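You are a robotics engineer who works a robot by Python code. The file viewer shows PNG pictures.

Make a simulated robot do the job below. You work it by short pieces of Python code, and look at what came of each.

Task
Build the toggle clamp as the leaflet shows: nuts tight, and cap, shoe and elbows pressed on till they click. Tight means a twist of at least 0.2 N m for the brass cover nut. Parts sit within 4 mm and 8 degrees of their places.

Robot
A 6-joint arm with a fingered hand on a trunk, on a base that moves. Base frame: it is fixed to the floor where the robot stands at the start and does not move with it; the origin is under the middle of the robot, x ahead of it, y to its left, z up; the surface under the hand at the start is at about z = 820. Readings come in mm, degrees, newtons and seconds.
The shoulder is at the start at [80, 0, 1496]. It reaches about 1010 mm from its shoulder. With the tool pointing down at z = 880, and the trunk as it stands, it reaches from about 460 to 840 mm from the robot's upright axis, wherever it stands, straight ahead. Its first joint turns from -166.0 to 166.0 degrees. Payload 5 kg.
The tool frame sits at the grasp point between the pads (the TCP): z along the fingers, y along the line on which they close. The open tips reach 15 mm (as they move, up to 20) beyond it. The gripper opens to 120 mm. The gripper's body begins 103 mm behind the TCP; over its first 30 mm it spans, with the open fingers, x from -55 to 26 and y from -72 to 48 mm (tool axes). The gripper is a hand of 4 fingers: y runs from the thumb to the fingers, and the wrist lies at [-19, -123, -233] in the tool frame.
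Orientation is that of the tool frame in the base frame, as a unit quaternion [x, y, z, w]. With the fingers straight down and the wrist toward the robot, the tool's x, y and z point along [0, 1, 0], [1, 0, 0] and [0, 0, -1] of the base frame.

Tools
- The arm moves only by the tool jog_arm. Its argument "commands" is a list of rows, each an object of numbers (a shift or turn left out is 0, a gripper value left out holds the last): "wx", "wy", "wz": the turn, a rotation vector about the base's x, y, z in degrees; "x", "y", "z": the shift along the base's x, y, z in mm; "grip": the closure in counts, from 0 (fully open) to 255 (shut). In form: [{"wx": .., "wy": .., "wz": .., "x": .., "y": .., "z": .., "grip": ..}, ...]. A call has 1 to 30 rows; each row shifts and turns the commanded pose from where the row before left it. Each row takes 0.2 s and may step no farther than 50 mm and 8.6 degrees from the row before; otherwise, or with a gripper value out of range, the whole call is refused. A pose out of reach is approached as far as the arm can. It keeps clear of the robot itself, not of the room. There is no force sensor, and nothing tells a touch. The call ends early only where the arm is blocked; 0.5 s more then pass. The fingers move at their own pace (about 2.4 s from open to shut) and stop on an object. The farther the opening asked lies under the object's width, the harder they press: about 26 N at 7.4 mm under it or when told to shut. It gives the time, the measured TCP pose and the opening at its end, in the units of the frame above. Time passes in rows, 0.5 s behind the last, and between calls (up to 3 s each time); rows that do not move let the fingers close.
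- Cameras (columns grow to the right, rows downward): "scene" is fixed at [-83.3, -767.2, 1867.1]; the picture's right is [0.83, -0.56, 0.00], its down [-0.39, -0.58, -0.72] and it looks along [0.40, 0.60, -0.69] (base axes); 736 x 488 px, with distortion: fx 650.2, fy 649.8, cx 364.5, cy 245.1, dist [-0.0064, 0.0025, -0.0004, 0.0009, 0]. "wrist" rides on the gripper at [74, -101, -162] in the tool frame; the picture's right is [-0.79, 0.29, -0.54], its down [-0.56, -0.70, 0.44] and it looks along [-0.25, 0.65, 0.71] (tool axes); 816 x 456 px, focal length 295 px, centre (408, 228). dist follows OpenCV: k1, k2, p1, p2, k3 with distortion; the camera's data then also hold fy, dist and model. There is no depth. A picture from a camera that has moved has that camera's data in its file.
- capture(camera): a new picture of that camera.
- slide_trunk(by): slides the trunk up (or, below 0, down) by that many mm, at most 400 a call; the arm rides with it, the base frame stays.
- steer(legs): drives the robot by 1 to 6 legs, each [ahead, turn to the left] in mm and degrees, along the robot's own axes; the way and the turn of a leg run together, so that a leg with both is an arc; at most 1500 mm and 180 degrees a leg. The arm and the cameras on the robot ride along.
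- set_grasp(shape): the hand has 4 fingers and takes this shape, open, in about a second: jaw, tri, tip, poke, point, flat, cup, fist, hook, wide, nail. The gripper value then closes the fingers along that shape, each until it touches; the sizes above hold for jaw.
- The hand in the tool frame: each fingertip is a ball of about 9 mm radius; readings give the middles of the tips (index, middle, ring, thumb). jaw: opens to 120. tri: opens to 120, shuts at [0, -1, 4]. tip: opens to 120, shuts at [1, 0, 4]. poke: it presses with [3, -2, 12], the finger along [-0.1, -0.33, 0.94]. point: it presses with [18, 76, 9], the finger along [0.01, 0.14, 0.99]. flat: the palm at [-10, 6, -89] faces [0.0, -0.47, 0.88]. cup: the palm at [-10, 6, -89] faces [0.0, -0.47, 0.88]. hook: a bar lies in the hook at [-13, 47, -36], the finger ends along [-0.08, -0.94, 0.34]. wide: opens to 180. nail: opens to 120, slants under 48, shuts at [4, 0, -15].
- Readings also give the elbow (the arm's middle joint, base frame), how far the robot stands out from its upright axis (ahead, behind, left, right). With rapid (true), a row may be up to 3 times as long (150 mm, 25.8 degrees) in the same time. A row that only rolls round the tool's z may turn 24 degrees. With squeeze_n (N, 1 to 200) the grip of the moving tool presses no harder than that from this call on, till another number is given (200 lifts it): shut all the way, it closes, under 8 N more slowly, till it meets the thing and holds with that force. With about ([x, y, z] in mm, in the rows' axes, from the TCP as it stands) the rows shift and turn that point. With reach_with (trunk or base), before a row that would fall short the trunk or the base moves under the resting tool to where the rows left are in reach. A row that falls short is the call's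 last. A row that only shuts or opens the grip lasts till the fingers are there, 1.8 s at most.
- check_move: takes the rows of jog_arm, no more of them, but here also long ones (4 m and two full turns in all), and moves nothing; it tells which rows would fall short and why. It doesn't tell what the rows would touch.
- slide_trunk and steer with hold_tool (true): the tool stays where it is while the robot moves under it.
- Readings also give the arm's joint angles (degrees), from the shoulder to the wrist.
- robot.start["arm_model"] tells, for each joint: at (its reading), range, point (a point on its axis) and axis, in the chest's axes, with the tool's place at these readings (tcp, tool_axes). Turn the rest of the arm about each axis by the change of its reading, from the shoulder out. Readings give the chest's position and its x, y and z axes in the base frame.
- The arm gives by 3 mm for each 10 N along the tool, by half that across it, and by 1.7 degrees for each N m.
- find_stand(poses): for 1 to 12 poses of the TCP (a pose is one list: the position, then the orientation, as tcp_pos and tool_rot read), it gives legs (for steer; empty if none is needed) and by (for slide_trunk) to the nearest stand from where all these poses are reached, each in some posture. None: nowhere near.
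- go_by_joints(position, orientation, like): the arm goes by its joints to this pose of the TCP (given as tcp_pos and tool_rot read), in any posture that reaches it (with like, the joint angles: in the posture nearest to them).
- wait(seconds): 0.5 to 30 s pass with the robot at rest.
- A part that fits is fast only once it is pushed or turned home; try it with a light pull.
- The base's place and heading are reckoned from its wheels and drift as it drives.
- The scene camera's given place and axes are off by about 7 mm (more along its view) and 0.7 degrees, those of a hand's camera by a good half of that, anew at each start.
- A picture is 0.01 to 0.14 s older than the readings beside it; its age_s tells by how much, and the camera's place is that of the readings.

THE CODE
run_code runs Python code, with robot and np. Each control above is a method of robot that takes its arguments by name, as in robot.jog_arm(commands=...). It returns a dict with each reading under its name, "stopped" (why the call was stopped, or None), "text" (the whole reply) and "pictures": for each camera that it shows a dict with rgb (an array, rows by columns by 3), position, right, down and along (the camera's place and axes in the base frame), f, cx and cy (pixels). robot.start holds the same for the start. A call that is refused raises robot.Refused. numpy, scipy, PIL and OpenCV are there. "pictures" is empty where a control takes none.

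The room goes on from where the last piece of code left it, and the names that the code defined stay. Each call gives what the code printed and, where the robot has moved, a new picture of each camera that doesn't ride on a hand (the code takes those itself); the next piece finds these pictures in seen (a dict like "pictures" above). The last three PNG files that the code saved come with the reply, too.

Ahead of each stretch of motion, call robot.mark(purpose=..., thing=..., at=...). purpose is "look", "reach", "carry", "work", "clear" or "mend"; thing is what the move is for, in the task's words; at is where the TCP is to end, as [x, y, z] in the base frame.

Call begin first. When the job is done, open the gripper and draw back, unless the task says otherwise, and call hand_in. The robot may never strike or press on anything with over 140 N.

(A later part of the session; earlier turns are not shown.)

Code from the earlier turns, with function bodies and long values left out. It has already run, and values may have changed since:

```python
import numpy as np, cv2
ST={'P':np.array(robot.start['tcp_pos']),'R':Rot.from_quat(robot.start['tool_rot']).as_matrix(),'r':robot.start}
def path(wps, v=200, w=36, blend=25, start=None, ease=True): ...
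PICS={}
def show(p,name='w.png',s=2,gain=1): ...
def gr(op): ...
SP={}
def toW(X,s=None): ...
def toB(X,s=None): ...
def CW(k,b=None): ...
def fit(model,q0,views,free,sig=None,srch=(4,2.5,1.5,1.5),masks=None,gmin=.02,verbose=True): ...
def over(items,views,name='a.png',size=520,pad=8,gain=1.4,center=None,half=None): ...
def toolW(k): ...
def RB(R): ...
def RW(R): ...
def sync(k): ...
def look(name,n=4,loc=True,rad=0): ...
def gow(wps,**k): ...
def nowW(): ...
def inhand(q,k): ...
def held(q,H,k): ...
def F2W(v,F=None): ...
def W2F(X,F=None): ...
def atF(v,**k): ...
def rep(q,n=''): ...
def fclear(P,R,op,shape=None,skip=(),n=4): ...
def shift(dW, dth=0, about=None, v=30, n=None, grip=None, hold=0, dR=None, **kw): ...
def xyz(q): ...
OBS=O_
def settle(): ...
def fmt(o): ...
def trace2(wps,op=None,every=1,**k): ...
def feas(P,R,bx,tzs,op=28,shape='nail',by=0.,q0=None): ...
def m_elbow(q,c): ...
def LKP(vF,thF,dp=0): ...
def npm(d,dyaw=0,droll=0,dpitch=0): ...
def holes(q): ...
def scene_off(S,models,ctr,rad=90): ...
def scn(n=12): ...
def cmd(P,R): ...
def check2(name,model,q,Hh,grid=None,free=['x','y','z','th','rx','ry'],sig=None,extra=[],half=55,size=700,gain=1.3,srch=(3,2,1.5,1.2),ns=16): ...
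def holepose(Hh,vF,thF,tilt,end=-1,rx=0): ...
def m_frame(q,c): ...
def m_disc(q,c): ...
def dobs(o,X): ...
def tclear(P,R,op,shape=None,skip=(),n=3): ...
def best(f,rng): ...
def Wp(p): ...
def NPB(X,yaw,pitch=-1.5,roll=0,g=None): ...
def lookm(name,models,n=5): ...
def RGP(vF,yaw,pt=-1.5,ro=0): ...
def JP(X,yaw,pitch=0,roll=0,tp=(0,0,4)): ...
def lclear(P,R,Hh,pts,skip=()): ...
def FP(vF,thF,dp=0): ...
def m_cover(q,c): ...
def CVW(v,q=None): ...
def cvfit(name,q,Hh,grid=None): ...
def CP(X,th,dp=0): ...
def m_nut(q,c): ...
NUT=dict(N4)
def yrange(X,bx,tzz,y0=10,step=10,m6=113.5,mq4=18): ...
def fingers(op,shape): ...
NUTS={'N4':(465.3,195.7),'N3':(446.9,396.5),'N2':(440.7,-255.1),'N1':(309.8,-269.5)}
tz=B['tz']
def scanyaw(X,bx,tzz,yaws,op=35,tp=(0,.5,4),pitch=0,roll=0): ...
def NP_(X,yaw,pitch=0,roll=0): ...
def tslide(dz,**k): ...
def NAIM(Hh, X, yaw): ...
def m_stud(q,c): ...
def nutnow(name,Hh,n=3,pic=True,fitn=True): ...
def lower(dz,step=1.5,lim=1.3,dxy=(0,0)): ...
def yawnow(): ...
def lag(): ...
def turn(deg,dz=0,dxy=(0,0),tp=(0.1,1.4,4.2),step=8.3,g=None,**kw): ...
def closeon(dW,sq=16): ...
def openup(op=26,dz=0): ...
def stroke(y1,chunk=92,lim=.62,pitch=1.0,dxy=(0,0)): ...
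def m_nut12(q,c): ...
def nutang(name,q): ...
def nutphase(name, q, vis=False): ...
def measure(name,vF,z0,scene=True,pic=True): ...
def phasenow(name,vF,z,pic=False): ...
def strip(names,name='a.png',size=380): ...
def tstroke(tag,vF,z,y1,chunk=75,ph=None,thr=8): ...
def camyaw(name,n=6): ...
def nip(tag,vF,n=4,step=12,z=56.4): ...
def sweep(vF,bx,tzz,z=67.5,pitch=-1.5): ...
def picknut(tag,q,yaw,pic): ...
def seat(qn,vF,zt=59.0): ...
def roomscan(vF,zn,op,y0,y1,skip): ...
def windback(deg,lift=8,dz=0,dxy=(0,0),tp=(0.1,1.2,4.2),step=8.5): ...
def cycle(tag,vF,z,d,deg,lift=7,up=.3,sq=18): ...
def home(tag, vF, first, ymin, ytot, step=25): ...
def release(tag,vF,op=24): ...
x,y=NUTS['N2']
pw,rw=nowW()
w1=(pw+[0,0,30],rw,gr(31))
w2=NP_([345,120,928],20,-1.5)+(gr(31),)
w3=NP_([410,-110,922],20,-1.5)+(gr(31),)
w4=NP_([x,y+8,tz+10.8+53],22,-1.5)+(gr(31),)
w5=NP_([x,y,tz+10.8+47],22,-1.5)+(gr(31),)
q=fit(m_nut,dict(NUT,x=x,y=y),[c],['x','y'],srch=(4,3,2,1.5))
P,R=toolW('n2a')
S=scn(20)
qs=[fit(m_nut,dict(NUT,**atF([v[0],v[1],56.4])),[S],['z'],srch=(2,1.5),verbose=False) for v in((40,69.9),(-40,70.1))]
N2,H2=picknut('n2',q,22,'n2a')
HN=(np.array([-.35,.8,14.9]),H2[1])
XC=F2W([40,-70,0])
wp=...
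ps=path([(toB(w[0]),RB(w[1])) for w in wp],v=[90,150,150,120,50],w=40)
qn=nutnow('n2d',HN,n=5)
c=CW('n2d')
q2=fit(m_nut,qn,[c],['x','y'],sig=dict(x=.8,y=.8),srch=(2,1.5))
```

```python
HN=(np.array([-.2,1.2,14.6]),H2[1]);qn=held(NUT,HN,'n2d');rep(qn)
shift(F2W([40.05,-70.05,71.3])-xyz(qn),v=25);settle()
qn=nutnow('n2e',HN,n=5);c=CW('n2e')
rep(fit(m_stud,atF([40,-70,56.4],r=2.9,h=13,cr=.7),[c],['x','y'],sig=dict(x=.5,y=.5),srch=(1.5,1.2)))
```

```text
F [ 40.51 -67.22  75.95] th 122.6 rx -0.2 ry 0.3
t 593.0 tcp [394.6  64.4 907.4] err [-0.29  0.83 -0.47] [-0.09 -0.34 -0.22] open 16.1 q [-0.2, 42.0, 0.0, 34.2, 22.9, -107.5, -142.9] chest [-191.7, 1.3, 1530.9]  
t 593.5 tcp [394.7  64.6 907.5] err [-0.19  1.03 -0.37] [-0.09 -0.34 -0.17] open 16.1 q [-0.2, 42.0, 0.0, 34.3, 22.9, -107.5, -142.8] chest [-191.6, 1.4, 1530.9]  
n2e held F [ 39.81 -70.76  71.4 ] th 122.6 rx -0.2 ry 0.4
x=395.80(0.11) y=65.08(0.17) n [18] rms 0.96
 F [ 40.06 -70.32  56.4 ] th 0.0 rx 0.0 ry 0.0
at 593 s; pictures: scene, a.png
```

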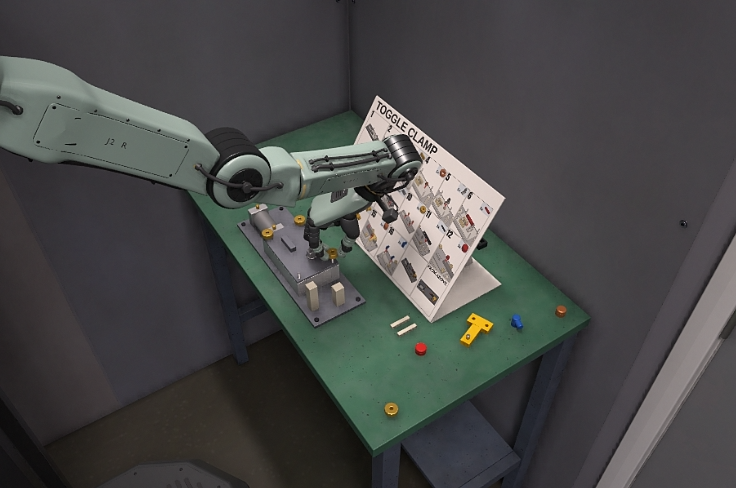

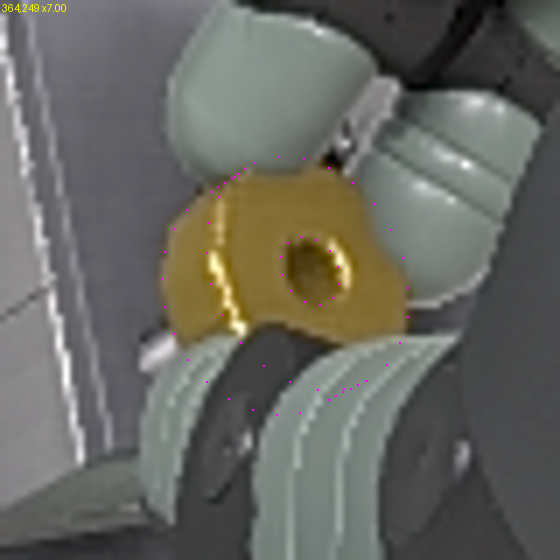

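```python
print(seat(qn,(40.05,-70.2)))
qn=nutnow('n2f',HN,n=5);c=CW('n2f');rep(fit(m_nut,dict(NUT,**atF([40.05,-70.1,60.3])),[c],['z'],srch=(3,2,1.5)))
sk=('stud+1-1','cover')
for zn,op in((57,15),(57,25),(61,25),(64,25)):print(zn,op,roomscan((40,-70),zn,op,146,-150,sk))
print(sweep((40,-70),-191.6,1531,z=67));print(sweep((40,-70),-191.6,1531,z=72))
trace2([NP_(XC+[0,0,68],y,-1.5) for y in range(140,-151,-29)],op=25,every=6,w=42)
```

```text
e -0.5
e 2.3 [[10.8, 15.4, 4.2], [-11.0, 15.3, 3.7], [-32.8, -4.9, -78.2], [-0.3, -18.2, 2.8]]
True
n2f held F [ 40.01 -69.83  60.31] th 122.6 rx -0.2 ry 0.3
z=883.03(0.12) n [25] rms 0.74
 F [ 40.05 -70.1   60.93] th 0.0 rx 0.0 ry 0.0
57 15 [(3.7, np.float64(-46.0), 'thb1', 'cranktop'), (3.8, np.float64(-52.0), 'thb1', 'cranktop'), (4.6, np.float64(-58.0), 'thb1', 'cranktop')]
57 25 [(0.4, np.float64(-52.0), 'thb1', 'cranktop'), (0.5, np.float64(-46.0), 'thb1', 'cranktop'), (1.3, np.float64(-58.0), 'thb1', 'cranktop')]
61 25 [(3.6, np.float64(-52.0), 'thb1', 'cranktop'), (3.7, np.float64(-46.0), 'thb1', 'cranktop'), (4.0, np.float64(-58.0), 'thb2', 'crsq')]
64 25 [(5.6, np.float64(-58.0), 'thb2', 'crsq'), (5.7, np.float64(146.0), 'mid', 'crsq'), (5.8, np.float64(-52.0), 'thb2', 'crsq')]
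[(148, [22.0, -102.0, -149.0], np.float64(-103.7), 0), (-152, [19.0, -105.0, 166.0], np.float64(-110.6), 0)]
[(154, [18.0, -102.0, -153.0], np.float64(-105.0), 0), (-155, [20.0, -106.0, 168.0], np.float64(-111.7), 0)]
0 [397.  63. 895.] [   0.   44.    0.   28.   23. -103. -143.] e0 leaf 92(fing) wall 234(wrist) 
6 [396.  64. 894.] [  7.  24.   0.  64.  38. -94. -99.] e0 leaf 96(fing) wall 321(wrist) 
12 [395.  64. 894.] [  5.   7.   0.  88.  29. -70. -52.] e0 leaf 88(fing) wall 326(hand) 
18 [394.  65. 894.] [ -9.   0.   0.  96. -12. -59.  19.] e0 leaf 87(fing) wall 329(fing) 
24 [395.  66. 894.] [-21.  10.   0.  84. -38. -86.  79.] e0 leaf 90(fing) wall 343(fing) 
30 [396.  67. 894.] [ -20.   28.    0.   57.  -31. -108.  123.] e0 leaf 97(cam) wall 266(cam) 
36 [397.  66. 894.] [ -14.   48.    0.   19.  -10. -104.  164.] e0 leaf 68(cam) wall 231(cam)
at 595 s; pictures: scene, a.png
```

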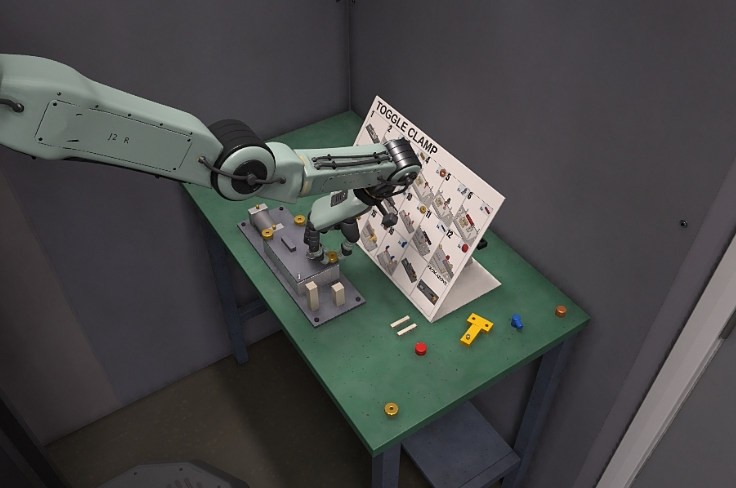

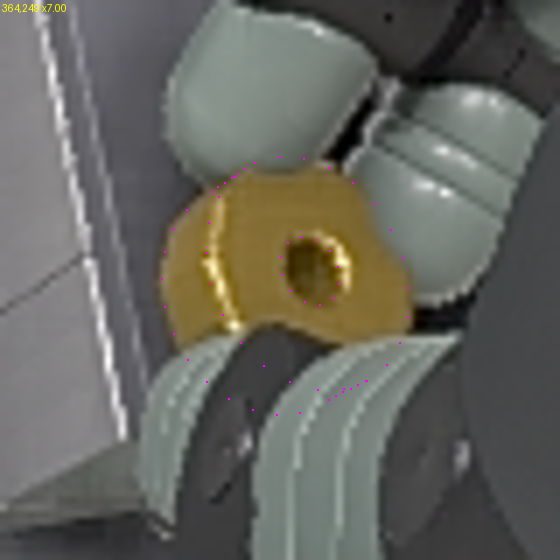

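```python
for zn in(57,58,60):print(zn,fclear(*NP_(XC+[0,0,zn+10.8],144,-1.5),24,skip=sk,n=2),fclear(*NP_(XC+[0,0,zn+10.8],-146,-1.5),24,skip=sk,n=1))
robot.mark(purpose='work',thing='brass cover nut (third)',at=ST['P'].round(0).tolist())
turn(-290,dz=-.1,tp=(0,1.2,4.2))
openup(24);windback(290,lift=7,dz=.5)
d,q1=measure('n2g',(40.05,-70.1),59.9,scene=False);print(d)
```

```text
57 [(2.3, 'mid', 'crsq'), (2.8, 'mid', 'cranktop')] [(23.9, 'mid', 'crank')]
58 [(2.8, 'mid', 'crsq'), (3.3, 'mid', 'cranktop')] [(24.3, 'mid', 'crank')]
60 [(4.0, 'mid', 'crsq'), (4.5, 'mid', 'cranktop')] [(24.7, 'mid', 'crsq')]
yaw -146 z 73.9 err [-0.7  2.4  0.6] lag [-0.12  0.01 -0.43] [12.7, 14.7, 3.6] [-11.0, 15.1, 5.6] [-0.3, -18.2, 2.8] op 16.4 [-107.9, 160.9]
wound back to 144 err [-0.4  0.9 -0.3] [-0.2, 45.0, 0.0, 25.9, 22.5, -103.0, -145.4]
n2g held F [ 40.77 -70.02  59.12] th 123.0 rx -0.3 ry -0.2
nut z 60.18 phase (np.float64(0.6), np.float64(0.11), 94)
[-0.72 -0.07  1.06]
at 612 s; pictures: scene, a.png
```

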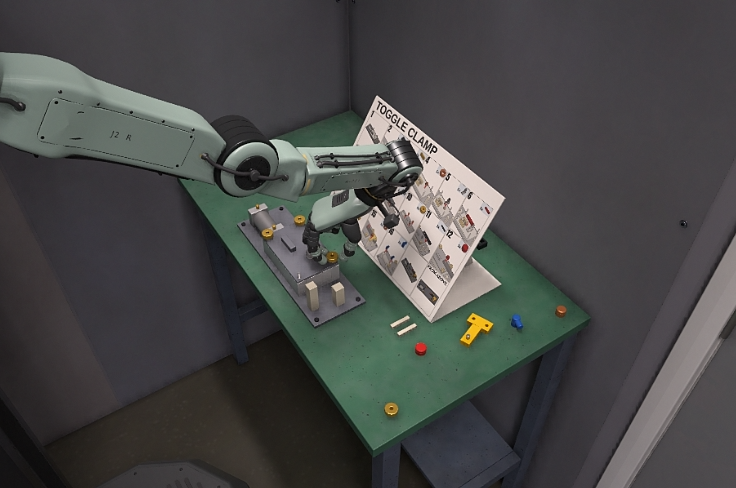

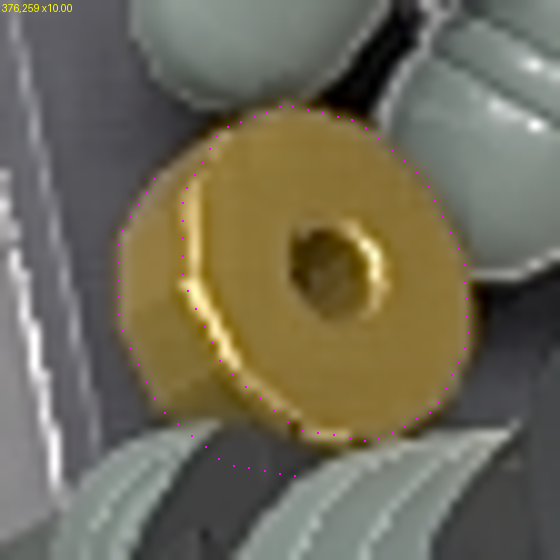

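```python
z=60.1
for k in (1,2,3):
    d,z=cycle('n2h%d'%k,(40.05,-70.1),z,d,290,lift=7,up=.2)
    if d is None or np.abs(d).max()>3.5:break
```

```text
closed op 17.8 [[11.4, 15.4, 4.0], [-11.0, 16.4, 3.7], [-33.1, -5.6, -77.0], [1.3, -18.7, 2.6]] err [-0.5  1.4 -0.3] lag [ 0.26 -0.04  0.03]
yaw -146 z 74.2 err [-0.2  0.8 -0. ] lag [-0.02 -0.04 -0.37] [11.3, 13.4, 4.3] [-12.3, 15.0, 4.4] [-0.6, -18.7, 2.9] op 17.4 [-108.7, 160.5]
wound back to 144 err [1.  0.9 1.7] [-0.2, 44.5, 0.0, 27.3, 22.5, -103.7, -144.7]
n2h1 held F [ 39.98 -70.22  61.11] th 122.7 rx -0.1 ry 0.0
nut z 59.41 phase (np.float64(22.5), np.float64(0.14), 87)
d [ 0.07  0.12 -1.7 ]
closed op 16.4 [[10.4, 15.8, 4.6], [-10.8, 17.2, 5.2], [-32.2, -8.5, -74.1], [-0.4, -18.6, 3.2]] err [-0.5  1.1 -0. ] lag [ 0.01 -0.03 -0.17]
yaw -146 z 73.1 err [-0.3  1.   1.2] lag [-0.22 -0.19 -0.27] [11.0, 15.7, 3.4] [-10.8, 17.2, 5.2] [-0.4, -18.2, 3.4] op 17.1 [-108.1, 160.8]
wound back to 144 err [-0.8  0.5  1.1] [-0.2, 44.3, 0.0, 27.4, 22.5, -103.5, -144.9]
n2h2 held F [ 40.62 -70.5   58.88] th 122.8 rx -0.3 ry 0.1
nut z 58.65 phase (np.float64(13.0), np.float64(0.09), 91)
d [-0.56  0.41 -0.23]
closed op 15.0 [[12.4, 15.0, 4.0], [-12.2, 16.4, 2.9], [-33.2, -7.6, -76.2], [0.0, -16.5, 3.4]] err [-0.1  0.1  0.7] lag [ 0.06 -0.39 -0.17]
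yaw -146 z 73.1 err [ 2.2 -0.2  2. ] lag [-0.38 -0.24 -0.52] [12.0, 14.1, 4.1] [-12.2, 14.7, 4.1] [-1.5, -17.3, 2.8] op 14.9 [-107.9, 161.0]
wound back to 144 err [-0.2 -1.   3.9] [-0.2, 44.6, 0.0, 26.9, 22.4, -103.5, -144.8]
n2h3 held F [ 39.25 -70.76  59.84] th 122.8 rx 0.0 ry 0.1
nut z 57.94 phase (np.float64(20.8), np.float64(0.09), 85)
d [ 0.81  0.65 -1.9 ]
at 670 s; pictures: scene, a.png
```

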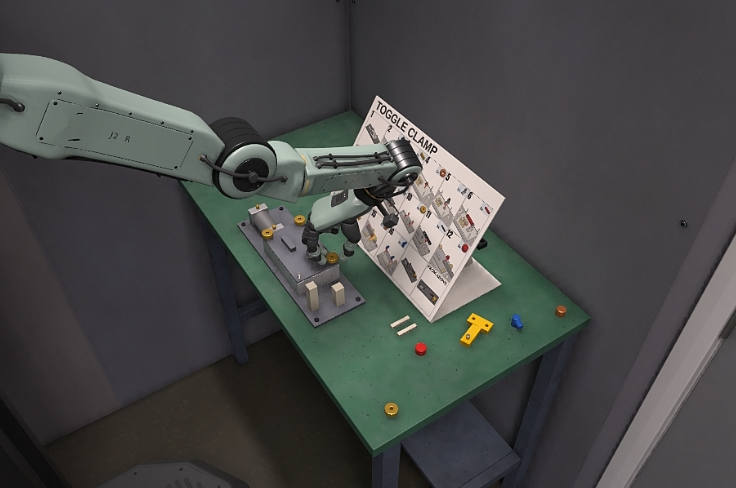

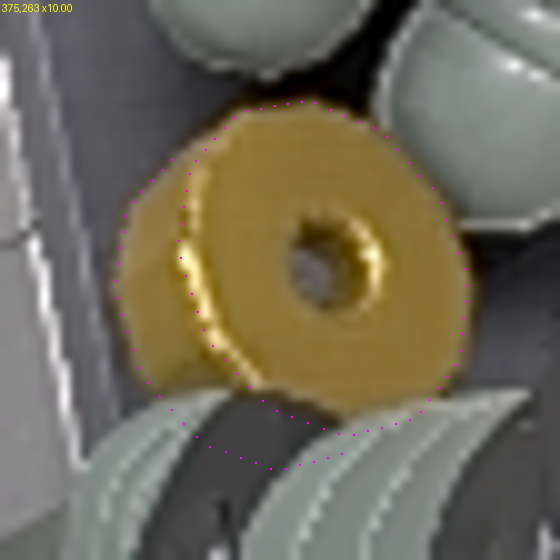

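```python
d,z=cycle('n2h4',(40.05,-70.1),z,d,290,lift=7,up=0)
```

```text
closed op 16.0 [[11.2, 15.1, 4.6], [-11.6, 16.2, 5.1], [-32.4, -8.4, -72.4], [0.5, -18.4, 2.7]] err [-0.3  0.8  2.9] lag [ 0.01 -0.03 -0.17]
yaw -146 z 71.4 err [-0.5  0.1  3. ] lag [-0.13 -0.24 -0.53] [11.7, 15.8, 3.4] [-12.2, 15.2, 3.7] [-1.0, -18.2, 2.9] op 15.6 [-107.1, 161.1]
wound back to 144 err [0.3 0.1 3.8] [-0.4, 45.8, 0.0, 24.1, 22.3, -102.0, -145.3]
n2h4 held F [ 41.1  -69.13  57.69] th 122.7 rx 0.0 ry 0.1
nut z 56.91 phase (np.float64(9.4), np.float64(0.09), 89)
d [-1.06 -0.96 -0.78]
at 689 s; pictures: scene, a.png
```

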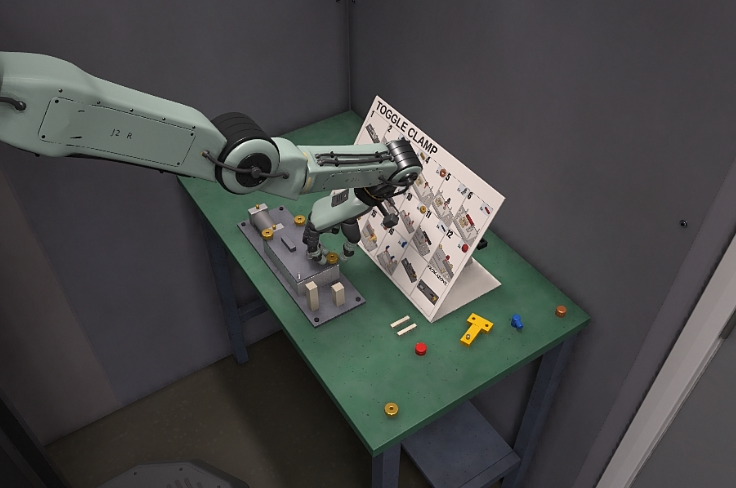

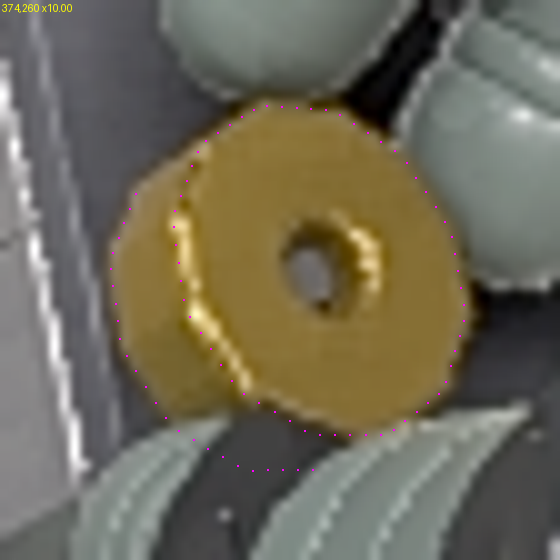

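```python
closeon(d+[0,0,-.5],sq=18)
turn(-100,dz=-.6,tp=(0.1,1.2,4.2))
def home(tag,vF,left,step=25,tw_end=5.0):
    names=[];k=0
    while True:
        a=phasenow(tag+str(k),vF,56.4)[0];P,R=toolW(tag+str(k));names.append(tag+str(k));k+=1
        o=R.T@(F2W([vF[0],vF[1],67])-P);vl=(np.degrees(np.arctan2(R[1,1],R[0,1]))-yawnow()+180)%360-180;t=ST['r']['fingertips']
        tw=-t[3][0];print('    thumb %.1f, vision lag %.2f, phase %.0f, nut in tool'%(tw,vl,a[0]),o.round(1),'left',left)
        if tw>tw_end or abs(o[0])>2.8 or left<6 or ST['r']['opening']<10.5:break
        s=min(left,13 if tw>1.8 else step);turn(-s,dz=-s/250.,tp=(0.1,1.2,4.2),**(dict(squeeze_n=200) if tw>1.8 else {}));left-=s
    strip(names[-8:]);return tw,left
tw,left=home('n2i',(40.05,-70.1),190,step=33)
```

```text
closed op 15.7 [[12.1, 14.8, 5.8], [-12.7, 16.7, 3.7], [-33.3, -7.2, -75.3], [1.2, -18.9, 2.4]] err [0.5 0.5 2.7] lag [-0.2   0.12 -0.16]
yaw 44 z 70.7 err [0.1 0.2 4.2] lag [-0.06  0.04 -0.22] [11.5, 16.2, 4.2] [-12.0, 18.1, 5.1] [0.3, -17.6, 3.1] op 15.4 [-69.9, -53.4]
n2i0 held F [ 38.88 -69.8   56.61] th 22.4 rx -0.1 ry 0.1
    thumb -0.3, vision lag -0.30, phase 3, nut in tool [-1.2  2.1  4.2] left 190
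yaw 11 z 71.2 err [ 0.4 -0.1  4.8] lag [0.2  0.13 0.06] [11.8, 12.9, 4.0] [-12.1, 14.3, 3.9] [-0.9, -14.0, 1.7] op 12.4 [-57.7, -9.6]
n2i1 held F [ 38.95 -70.11  56.84] th -10.2 rx 0.1 ry 0.4
    thumb 0.9, vision lag 0.06, phase 18, nut in tool [-0.4  2.6  4.5] left 157
yaw -22 z 70.9 err [-0.1  0.5  4.7] lag [ 0.23 -0.12 -0.08] [11.6, 11.5, 3.8] [-12.0, 12.5, 4.0] [-1.8, -12.9, 1.8] op 11.6 [-64.6, 40.5]
n2i2 held F [ 38.96 -69.43  56.37] th -43.1 rx 0.1 ry -0.1
    thumb 1.8, vision lag 0.20, phase 23, nut in tool [-0.4  2.8  4. ] left 124
yaw -55 z 70.8 err [2.3 2.  4.7] lag [ 0.18 -0.55  0.58] [11.9, 10.6, 4.2] [-11.4, 14.0, 5.2] [-2.3, -14.7, 3.2] op 10.1 [-83.9, 76.7]
n2i3 held F [ 39.58 -68.58  56.39] th -75.7 rx 0.5 ry 0.1
    thumb 2.3, vision lag 0.63, phase 24, nut in tool [-0.6  3.1  4. ] left 91
at 698 s; pictures: scene, a.png
```

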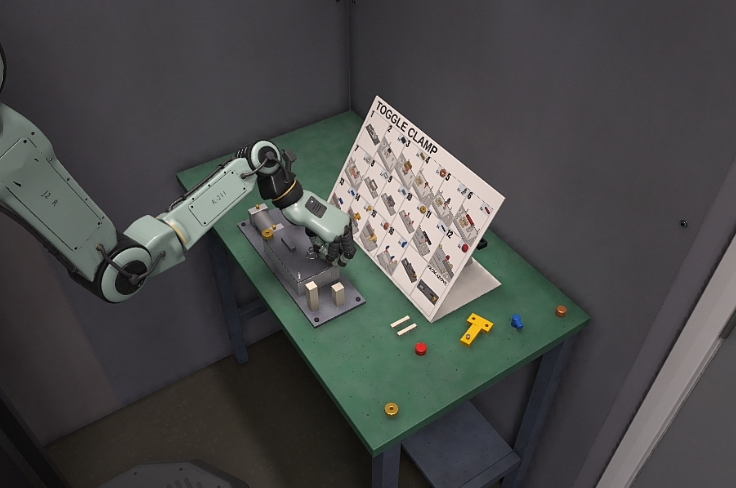

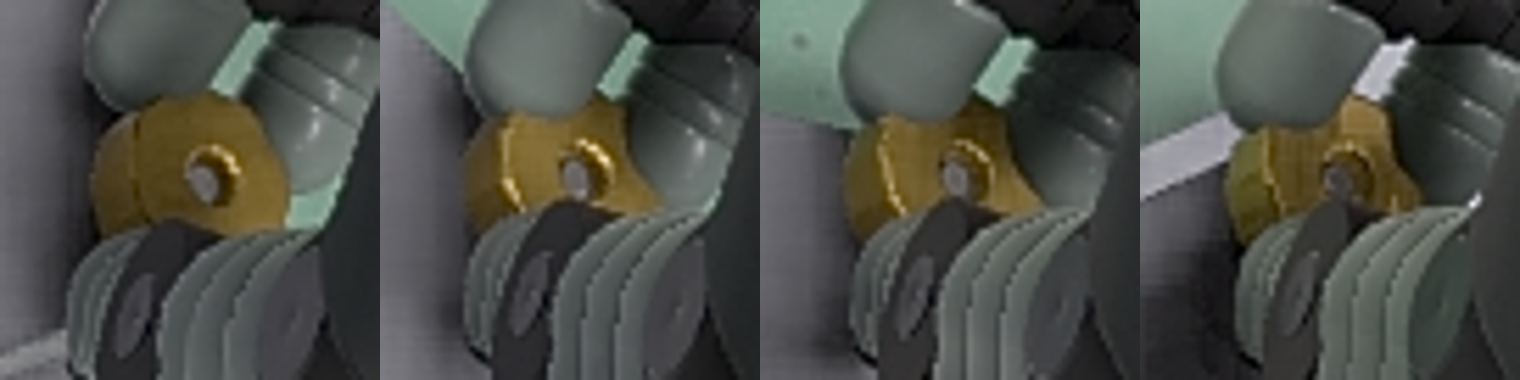

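```python
print([(y,fclear(*NP_(XC+[0,0,67],y,-1.5),23,skip=sk,n=1)) for y in(-55,-65,-75)])
turn(-20,tp=(0.1,1.2,4.2),squeeze_n=200)
d,q1=release('n2j',(40.05,-70.1),op=23);print(d)
```

```text
[(-55, [(0.8, 'thb1', 'cranktop')]), (-65, [(3.1, 'thb2', 'crsq')]), (-75, [(6.7, 'thb2', 'crsq')])]
yaw -75 z 71.6 err [1.6 3.7 5.5] lag [ 0.24 -0.29  0.34] [12.4, 10.5, 4.4] [-11.4, 14.0, 5.2] [-6.4, -12.6, 2.0] op 8.0 [-95.5, 94.8]
n2j0 held F [ 39.49 -67.65  56.15] th -95.8 rx 0.5 ry 0.1
n2j1 held F [ 38.06 -69.7   56.37] th -96.5 rx -0.3 ry 0.1
spring back 0.63 deg = 0.37 Nm [ 1.2  2.1 -0.2]
n2j2 held F [ 38.05 -69.71  56.33] th -96.5 rx -0.3 ry 0.1
nut z 55.52 phase (np.float64(25.1), np.float64(0.12), 98)
[ 2.   -0.41 -0.81]
at 700 s; pictures: scene, a.png
```

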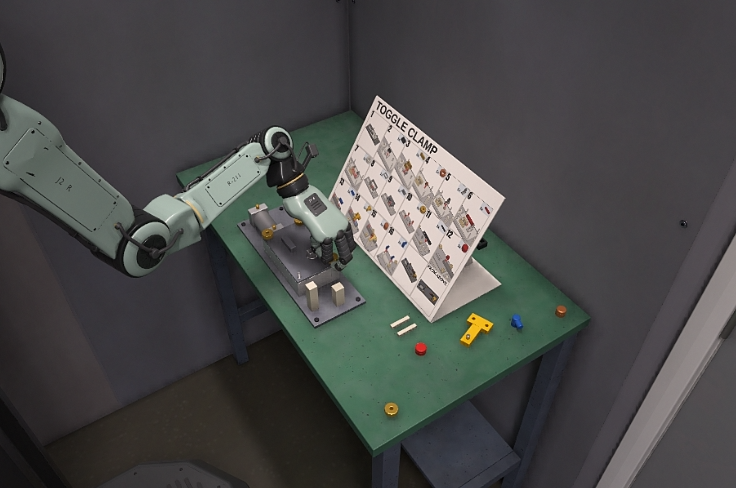

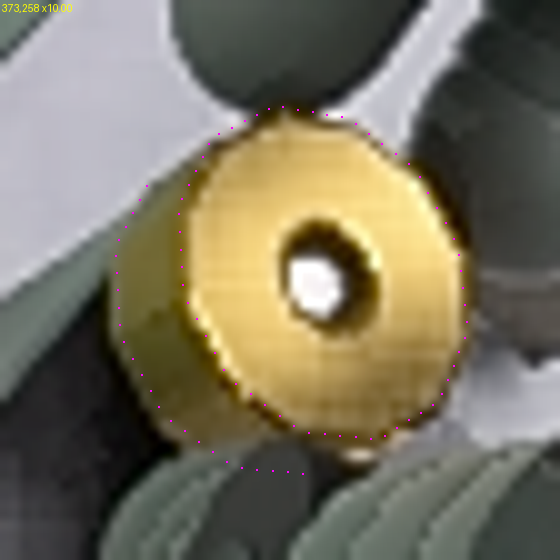

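```python
closeon(d*[1,1,0]+[0,0,-.2],sq=200)
nip('n2k',(40.05,-70.1),n=2,step=16)
```

```text
closed op 13.8 [[10.4, 11.8, 4.2], [-11.6, 11.8, 3.2], [-33.2, -8.4, -72.3], [1.2, -14.5, 2.0]] err [-0.5  2.1  4.3] lag [ 0.32 -0.05  0.11]
n2k0 held F [ 40.48 -69.79  56.07] th -96.4 rx -0.4 ry 0.2
   phase (np.float64(24.8), np.float64(0.06), 46) vision-cmd -0.12 nut in tool [-0.7  1.7  3.7]
yaw -91 z 71.1 err [0.9 1.1 5.2] lag [-0.02 -0.23  0.02] [10.3, 10.1, 3.6] [-10.7, 13.6, 3.9] [-3.3, -14.6, 1.8] op 10.1 [-102.7, 109.4]
n2k1 held F [ 41.31 -69.43  56.13] th -112.2 rx 0.1 ry -0.0
   phase (np.float64(25.0), np.float64(0.1), 28) vision-cmd 0.14 nut in tool [-1.4  2.2  3.8]
yaw -107 z 69.9 err [0.6 1.6 4. ] lag [ 0.04 -0.26  0.25] [12.0, 9.1, 3.4] [-10.4, 13.4, 4.1] [-5.9, -13.8, 2.1] op 9.4 [-107.6, 123.5]
n2k2 held F [ 41.24 -69.87  55.47] th -127.7 rx 0.1 ry -0.0
   phase (np.float64(28.7), np.float64(0.11), 32) vision-cmd 0.57 nut in tool [-1.3  2.1  3.1]
at 703 s; pictures: scene, a.png
```

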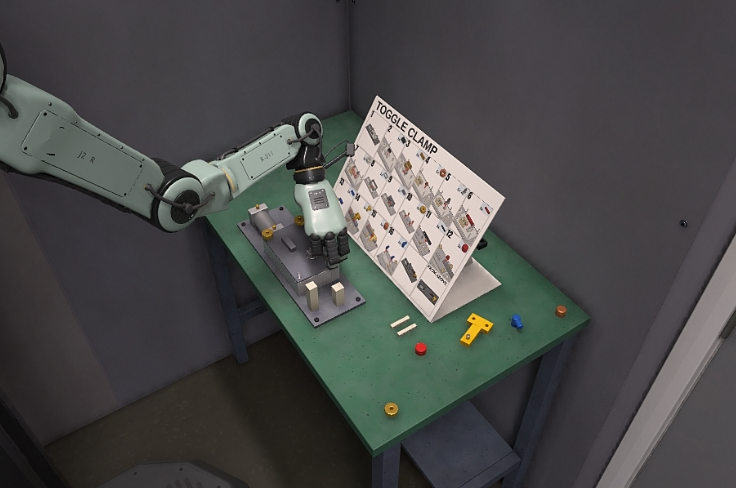

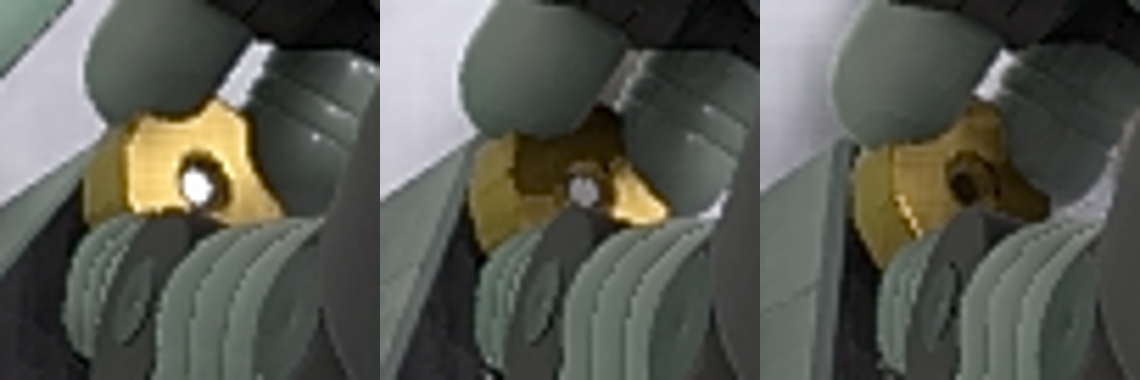

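```python
d,q1=release('n2l',(40.05,-70.1),op=26);print(d,lag())
x,y=NUTS['N1']
print([(o[0],o[2],o[3]) for o in scanyaw(np.array([x,y,tz+10]),-192.5,1531,range(90,-61,-15),op=30,pitch=-1.5) if o[1]<2])
```

```text
n2l0 held F [ 41.24 -69.88  55.48] th -127.7 rx 0.1 ry 0.0
n2l1 held F [ 39.97 -70.67  56.17] th -128.1 rx 0.1 ry 0.1
spring back 0.41 deg = 0.24 Nm [ 1.3  0.8 -0.7]
n2l2 held F [ 39.97 -70.67  56.17] th -128.1 rx 0.1 ry 0.1
nut z 56.01 phase (np.float64(24.1), np.float64(0.09), 92)
[ 0.09  0.57 -0.16] [ 0.06 -0.15  0.14]
[(15, [75, -69, -71], 165), (0, [81, -60, -54], 169), (-15, [85, -53, -34], 177), (-30, [87, -49, -9], 185), (-45, [88, -50, 18], 193), (-60, [86, -56, 42], 200)]
at 705 s; pictures: scene, a.png
```

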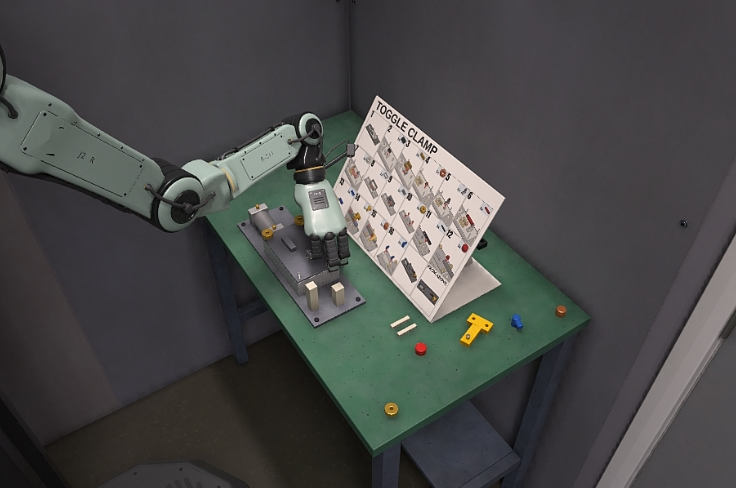

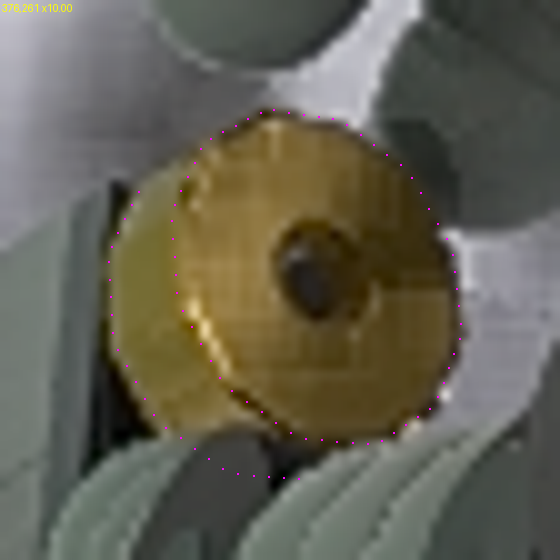

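```python
OBS['nutC']=('c',40,-70,12.3,71)
sync('n2l2');pw,rw=nowW()
w1=(pw+[0,0,26],rw,gr(31))
w2=NP_([385,-30,925],-72,-1.5)+(gr(31),)
w3=NP_([330,-200,905],0,-1.5)+(gr(31),)
w4=NP_([x+2,y+6,tz+10.8+32],26,-1.5)+(gr(31),)
w5=NP_([x,y,tz+10.8+21],30,-1.5)+(gr(31),)
vv=[80,160,180,150,60]
ps=path([(toB(w[0]),RB(w[1])) for w in(w1,w2,w3,w4,w5)],v=vv,w=40)
print(min(fclear(toW(p),RW(r),31,n=1)[0] for p,r,g in ps[2:]))
trace2([w1,w2,w3,w4,w5],op=31,every=4,v=vv,w=40)
robot.mark(purpose='reach',thing='brass cover nut (fourth)',at=toB(NP_([x,y,tz+10.8],30)[0]).round(0).tolist())
gow([w1,w2,w3,w4,w5],op=31,v=vv,w=40);settle()
c=look('n1a',5,rad=3)
q=fit(m_nut,dict(NUT,x=x,y=y),[c],['x','y'],srch=(4,3,2,1.5));show(PICS['n1a'],'b.png',1.5,1.2)
P,R=toolW('n1a');print(P,R.T@(xyz(q)+[0,0,10.6]-P))
S=scn(20)
qs=[fit(m_nut,dict(NUT,**atF([v[0],v[1],56.4])),[S],['z'],srch=(2,1.5),verbose=False) for v in((40,69.9),(-40,70.1),(40,-70))]
for a in qs:rep(a)
over([(m_nut,a) for a in qs],[S],size=800,pad=14)
```

```text
sync [0.11 2.41 4.88] [ 0.01 -0.07  0.16]
(13.3, 'thb2', 'nutC')
0 [396.  66. 898.] [ -20.   28.    0.   57.  -32. -109.  123.] e0 leaf 99(cam) wall 265(cam) 
4 [389.  10. 925.] [ -16.   16.    0.   81.  -39. -103.   95.] e0 leaf 117(fing) wall 310(cam) 
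8 [371. -70. 924.] [ -3.   2.   0.  99. -32. -80.  58.] e0 leaf 122(fing) wall 363(fing) 
12 [ 346. -146.  915.] [ 19.  -4.   0. 104.  -3. -62.   4.] e0 leaf 135(fing) wall 374(fing) 
16 [ 322. -222.  895.] [ 40.   4.   0.  92.  30. -71. -53.] e0 leaf 158(fing) wall 395(fing) 
20 [ 309. -270.  858.] [ 48.  14.   0.  72.  38. -80. -83.] e0 leaf 173(fing) wall 410(fing) 
sim rows 21 ikerr 0.0 {'leaf': (99, 'cam', 0), 'wall': (265, 'cam', 0), 'table': (110, 'hand', 20), 'q2': (21, 'col', 12)} q [ 47.84  14.27   0.    72.2   38.2  -79.7  -82.64]
t 709.6 tcp [ 307.4 -268.5  857.8] err [-0.53 -0.19 -0.15] [-0.17 -0.22 -0.33] open 30.3 q [47.9, 13.9, 0.0, 72.6, 38.3, -79.5, -82.6] chest [-193.0, 1.5, 1532.1]  
t 710.1 tcp [ 307.2 -269.1  857.4] err [-0.73 -0.79 -0.55] [-0.17 -0.22 -0.48] open 30.3 q [47.9, 14.0, 0.0, 72.6, 38.2, -79.5, -82.6] chest [-193.0, 1.5, 1532.1]  
obs {'n1a': 63} rms 0.60
  n1a [-0.61 -1.29 -0.18  0.03 -0.05 -0.03]
 seg 9 [ 1.23 -2.04 -0.05 -0.07]
x=309.56(0.08) y=-269.43(0.08) n [46] rms 0.87
[ 308.94 -270.93  857.89] [ 1.05  0.6  25.28]
 F [40.   69.9  56.94] th 0.0 rx 0.0 ry 0.0
 F [-40.    70.1   56.74] th 0.0 rx 0.0 ry 0.0
 F [ 40.   -70.    56.59] th 0.0 rx 0.0 ry 0.0
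at 710 s; pictures: scene, b.png, a.png
```

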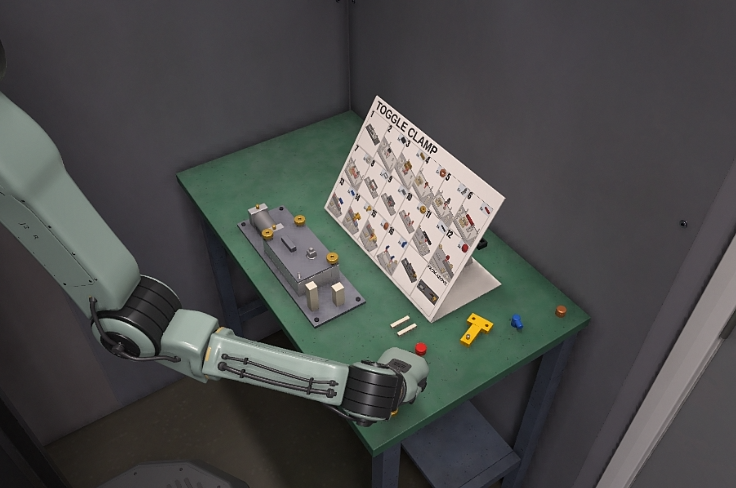

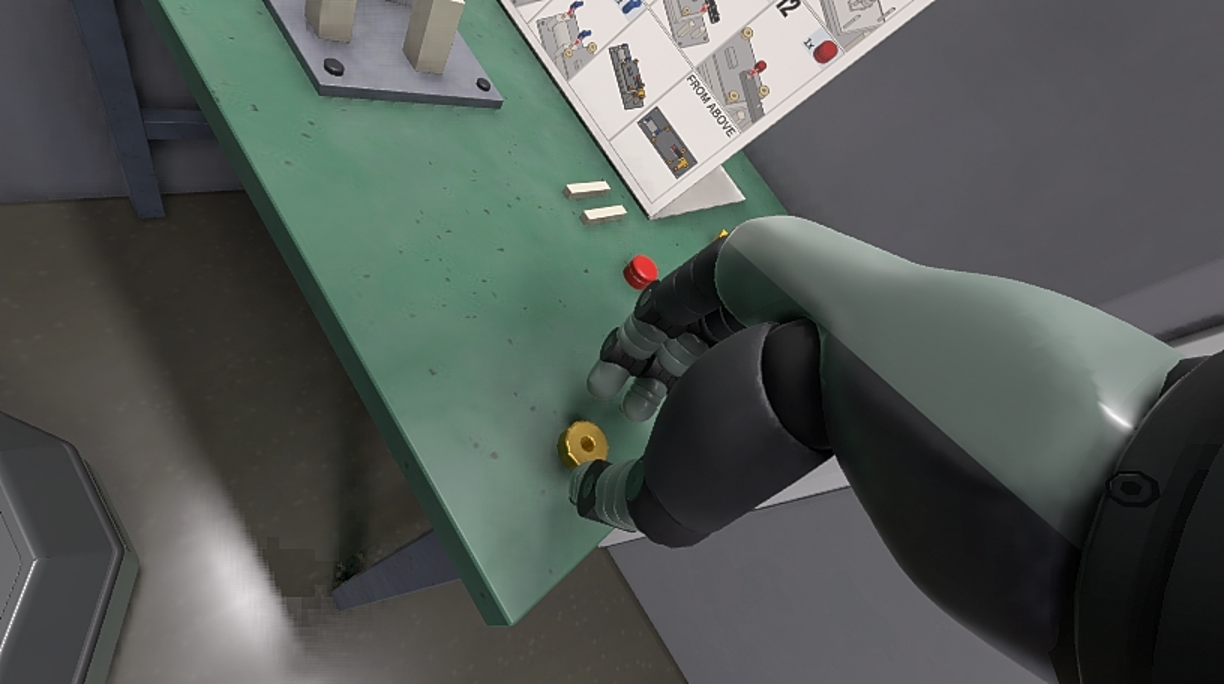

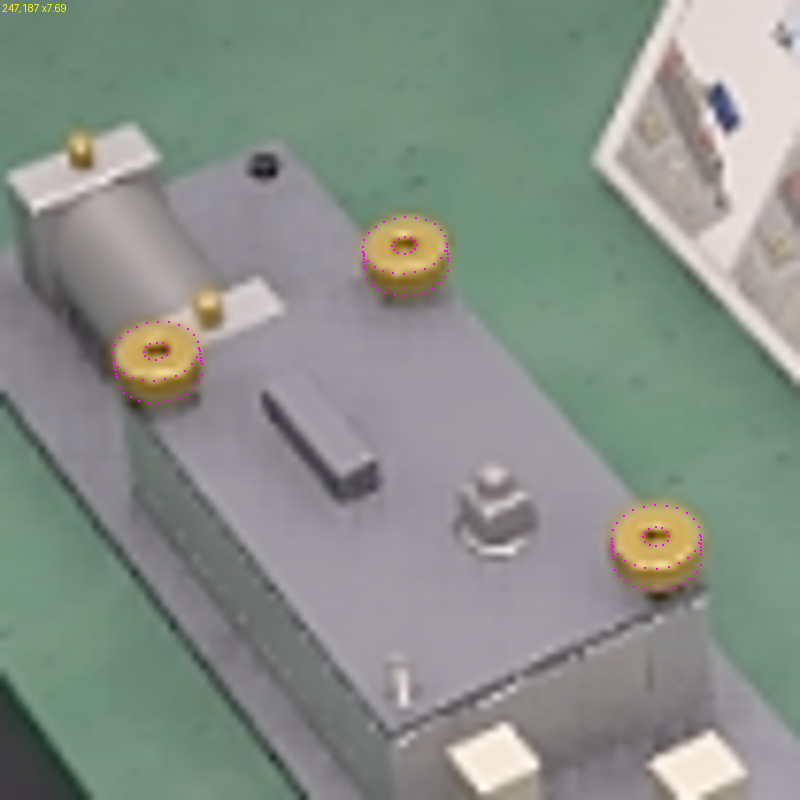

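```python
_look=look
def look(name,n=4,loc=True,rad=2.5): return _look(name,n,loc,rad)
N1,H1=picknut('n1',q,30,'n1a')
sk=('stud-1-1','cover')
for zn,op in((60,15),(57,15),(57,24),(61,24),(64,24),(66,24)):print(zn,op,roomscan((-40,-70),zn,op,150,-112,sk))
for z_ in(67,71,76,86):print(z_,sweep((-40,-70),-193,1560.5,z=z_))
```

```text
sync [ 0.22 -0.7  -0.01] [-0.07 -0.11 -0.28]
sim rows 4 ikerr 0.0 {'leaf': (166, 'fing', 3), 'wall': (410, 'fing', 0), 'table': (89, 'hand', 3), 'q2': (39, 'col', 0)} q [ 47.81  14.91   0.    67.69  38.7  -76.65 -85.08]
t 711.2 tcp [ 309.  -268.7  838.3] err [ 1.32 -0.46  1.35] [0.21 0.21 0.35] open 30.3 q [47.8, 15.0, 0.0, 67.6, 38.6, -77.0, -85.0] chest [-193.1, 1.5, 1532.2]  
obs {'n1b': 59} rms 0.60
  n1b [-0.69 -0.44 -0.11 -0.03  0.01  0.02]
 seg 9 [ 1.23 -2.03 -0.05 -0.07]
x=309.80(0.08) y=-268.89(0.07) n [43] rms 0.80
nut in tool [0.21 1.17 4.52]
closed op 16.5 [[11.2, 16.7, 6.0], [-12.7, 16.4, 3.9], [-33.0, -7.1, -75.9], [1.6, -17.0, 2.9]] err [-0.4  0.1 -0.6] lag [0.21 0.21 0.35]
t 713.5 tcp [ 307.3 -268.1  836.3] err [-0.38  0.14 -0.65] [0.21 0.21 0.35] open 16.7 q [47.8, 15.0, 0.0, 67.5, 38.6, -76.9, -85.1] chest [-193.0, 1.5, 1532.1]  
obs {'n1c': 62} rms 0.60
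  n1c [-0.74 -0.3   1.05  0.08 -0.11 -0.05]
 seg 9 [ 1.23 -2.03 -0.05 -0.07]
x=310.97(0.10) y=-268.79(0.12) n [26] rms 0.94
in hand [-0.56  2.28 15.04]
sync [-0.03  0.48  0.13] [0.14 0.31 0.2 ]
60 15 [(5.3, np.float64(96.0), 'thb1', 'postT'), (5.4, np.float64(90.0), 'thb1', 'postT'), (5.4, np.float64(102.0), 'thb1', 'postT')]
57 15 [(2.8, np.float64(96.0), 'thb1', 'postT'), (2.9, np.float64(90.0), 'thb1', 'postT'), (2.9, np.float64(102.0), 'thb1', 'postT')]
57 24 [(0.6, np.float64(90.0), 'thb2', 'postT'), (0.6, np.float64(96.0), 'thb2', 'postT'), (0.8, np.float64(102.0), 'thb2', 'postT')]
61 24 [(3.4, np.float64(90.0), 'thb2', 'postT'), (3.4, np.float64(96.0), 'thb2', 'postT'), (3.6, np.float64(102.0), 'thb2', 'postT')]
64 24 [(4.9, np.float64(90.0), 'thb2', 'postT'), (4.9, np.float64(96.0), 'thb2', 'postT'), (5.2, np.float64(84.0), 'thb2', 'postT')]
66 24 [(6.2, np.float64(90.0), 'thb2', 'postT'), (6.2, np.float64(96.0), 'thb2', 'postT'), (6.4, np.float64(84.0), 'thb2', 'postT')]
67 [(151, [53.0, -113.0, -146.0], np.float64(-113.3), -10), (-113, [68.0, -113.0, 131.0], np.float64(-112.9), -11)]
71 [(148, [55.0, -114.0, -143.0], np.float64(-113.6), -10), (-113, [69.0, -114.0, 131.0], np.float64(-113.6), -11)]
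76 [(142, [58.0, -113.0, -138.0], np.float64(-113.4), -10), (-110, [71.0, -114.0, 128.0], np.float64(-113.5), -11)]
86 [(133, [64.0, -113.0, -130.0], np.float64(-113.0), -11), (-104, [76.0, -113.0, 121.0], np.float64(-113.1), -11)]
at 714 s; pictures: scene, a.png
```

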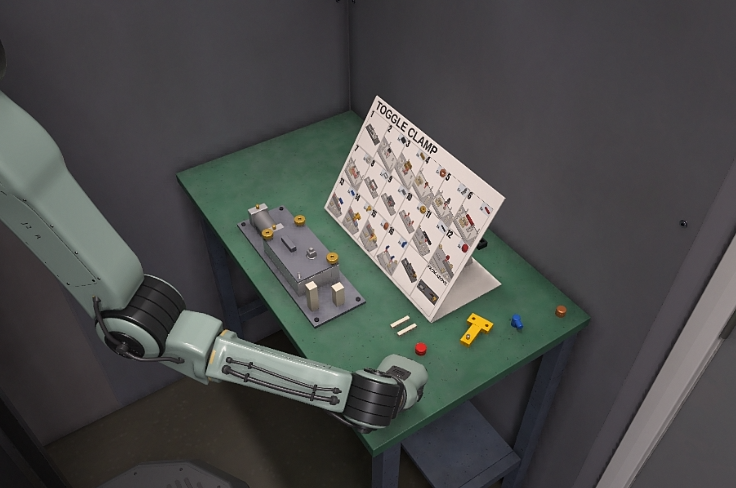

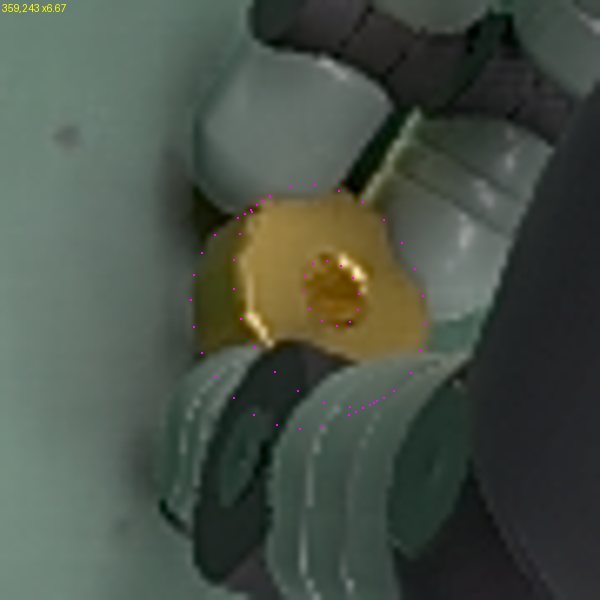

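```python
HN=H1;XD=F2W([-40,-70,0])
robot.mark(purpose='carry',thing='brass cover nut (fourth)',at=toB(NAIM(HN,XD+[0,0,60],132)[0]).round(0).tolist())
tslide(28)
wp=[NAIM(HN,[303,-170,tz+75],58),NAIM(HN,F2W([-58,-150,92]),95),NAIM(HN,F2W([-48,-85,90]),120),NAIM(HN,XD+[0,0,75.5],132)]
vv=[150,150,110,50]
trace2(wp,op=15,every=3,v=vv,w=40)
ps=path([(toB(w[0]),RB(w[1])) for w in wp],v=vv,w=40)
print(min(fclear(toW(p),RW(r),15,n=1)[0] for p,r,g in ps[2:]),min(dobs(OBS['postT'],W2F(toW(p)+RW(r)@(HN[0]+HN[1]@np.array(o)))) for p,r,g in ps for o in([0,0,0],[12,0,5],[-12,0,5],[0,12,5],[0,-12,5])))
gow(wp,op=15,v=vv,w=40);settle()
qn=nutnow('n1d',HN,n=5);c=CW('n1d')
q2=fit(m_nut,qn,[c],['x','y'],sig=dict(x=.8,y=.8),srch=(2,1.5));rep(q2);print(inhand(q2,'n1d')[0],ST['r']['fingertips']);show(PICS['n1d'],'b.png',1.5,1.2)
```

```text
t 714.5 tcp [ 306.5 -268.7  863.1] err [-1.15 -0.94 -0.28] [0.02 0.06 0.15] open 15.0 q [47.8, 15.0, 0.0, 67.7, 38.6, -77.0, -85.0] chest [-191.3, 0.5, 1558.4]  
0 [ 308. -261.  868.] [ 47.  14.   0.  69.  38. -79. -86.] e0 leaf 178(fing) wall 410(hand) 
3 [ 302. -185.  905.] [ 40.  12.   0.  79.  38. -94. -93.] e0 leaf 174(fing) wall 414(hand) 
6 [299. -97. 920.] [  30.   11.    0.   83.   38. -103. -100.] e0 leaf 185(fing) wall 421(hand) 
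9 [298. -13. 928.] [  17.   12.    0.   83.   37. -109. -106.] e0 leaf 199(fing) wall 407(wrist) 
12 [309.  47. 925.] [   6.   18.    0.   74.   33. -113. -119.] e0 leaf 191(fing) wall 353(hand) 
15 [317.  64. 913.] [   2.   22.    0.   65.   29. -113. -128.] e0 leaf 175(fing) wall 326(hand) 
(13.6, 'mid', 'stud-1-1') 16.391065854632163
sim rows 16 ikerr 0.0 {'leaf': (173, 'fing', 1), 'wall': (326, 'hand', 15), 'table': (119, 'hand', 0), 'q2': (36, 'col', 7)} q [   1.77   22.39    0.     64.99   28.95 -113.3  -128.25]
t 718.0 tcp [315.5  64.7 914. ] err [-0.44 -1.3   1.35] [0.07 0.23 0.13] open 15.3 q [2.0, 22.6, 0.0, 64.6, 29.0, -113.4, -128.5] chest [-191.7, 2.0, 1559.8]  
t 718.5 tcp [315.2  64.7 913.5] err [-0.74 -1.3   0.85] [ 0.06  0.23 -0.12] open 15.3 q [2.0, 22.6, 0.0, 64.7, 29.1, -113.3, -128.4] chest [-191.8, 1.8, 1559.8]  
n1d held F [-39.05 -70.33  77.28] th 102.4 rx 0.2 ry -0.1
x=317.08(0.11) y=66.09(0.09) n [26] rms 0.81
 F [-38.66 -70.24  77.28] th 102.4 rx 0.2 ry -0.1
[-0.92  2.08 15.04] [[11.9, 14.4, 4.7], [-11.1, 17.2, 6.0], [-32.8, -4.3, -78.6], [-0.1, -16.9, 3.6]]
at 719 s; pictures: scene, a.png, b.png
```

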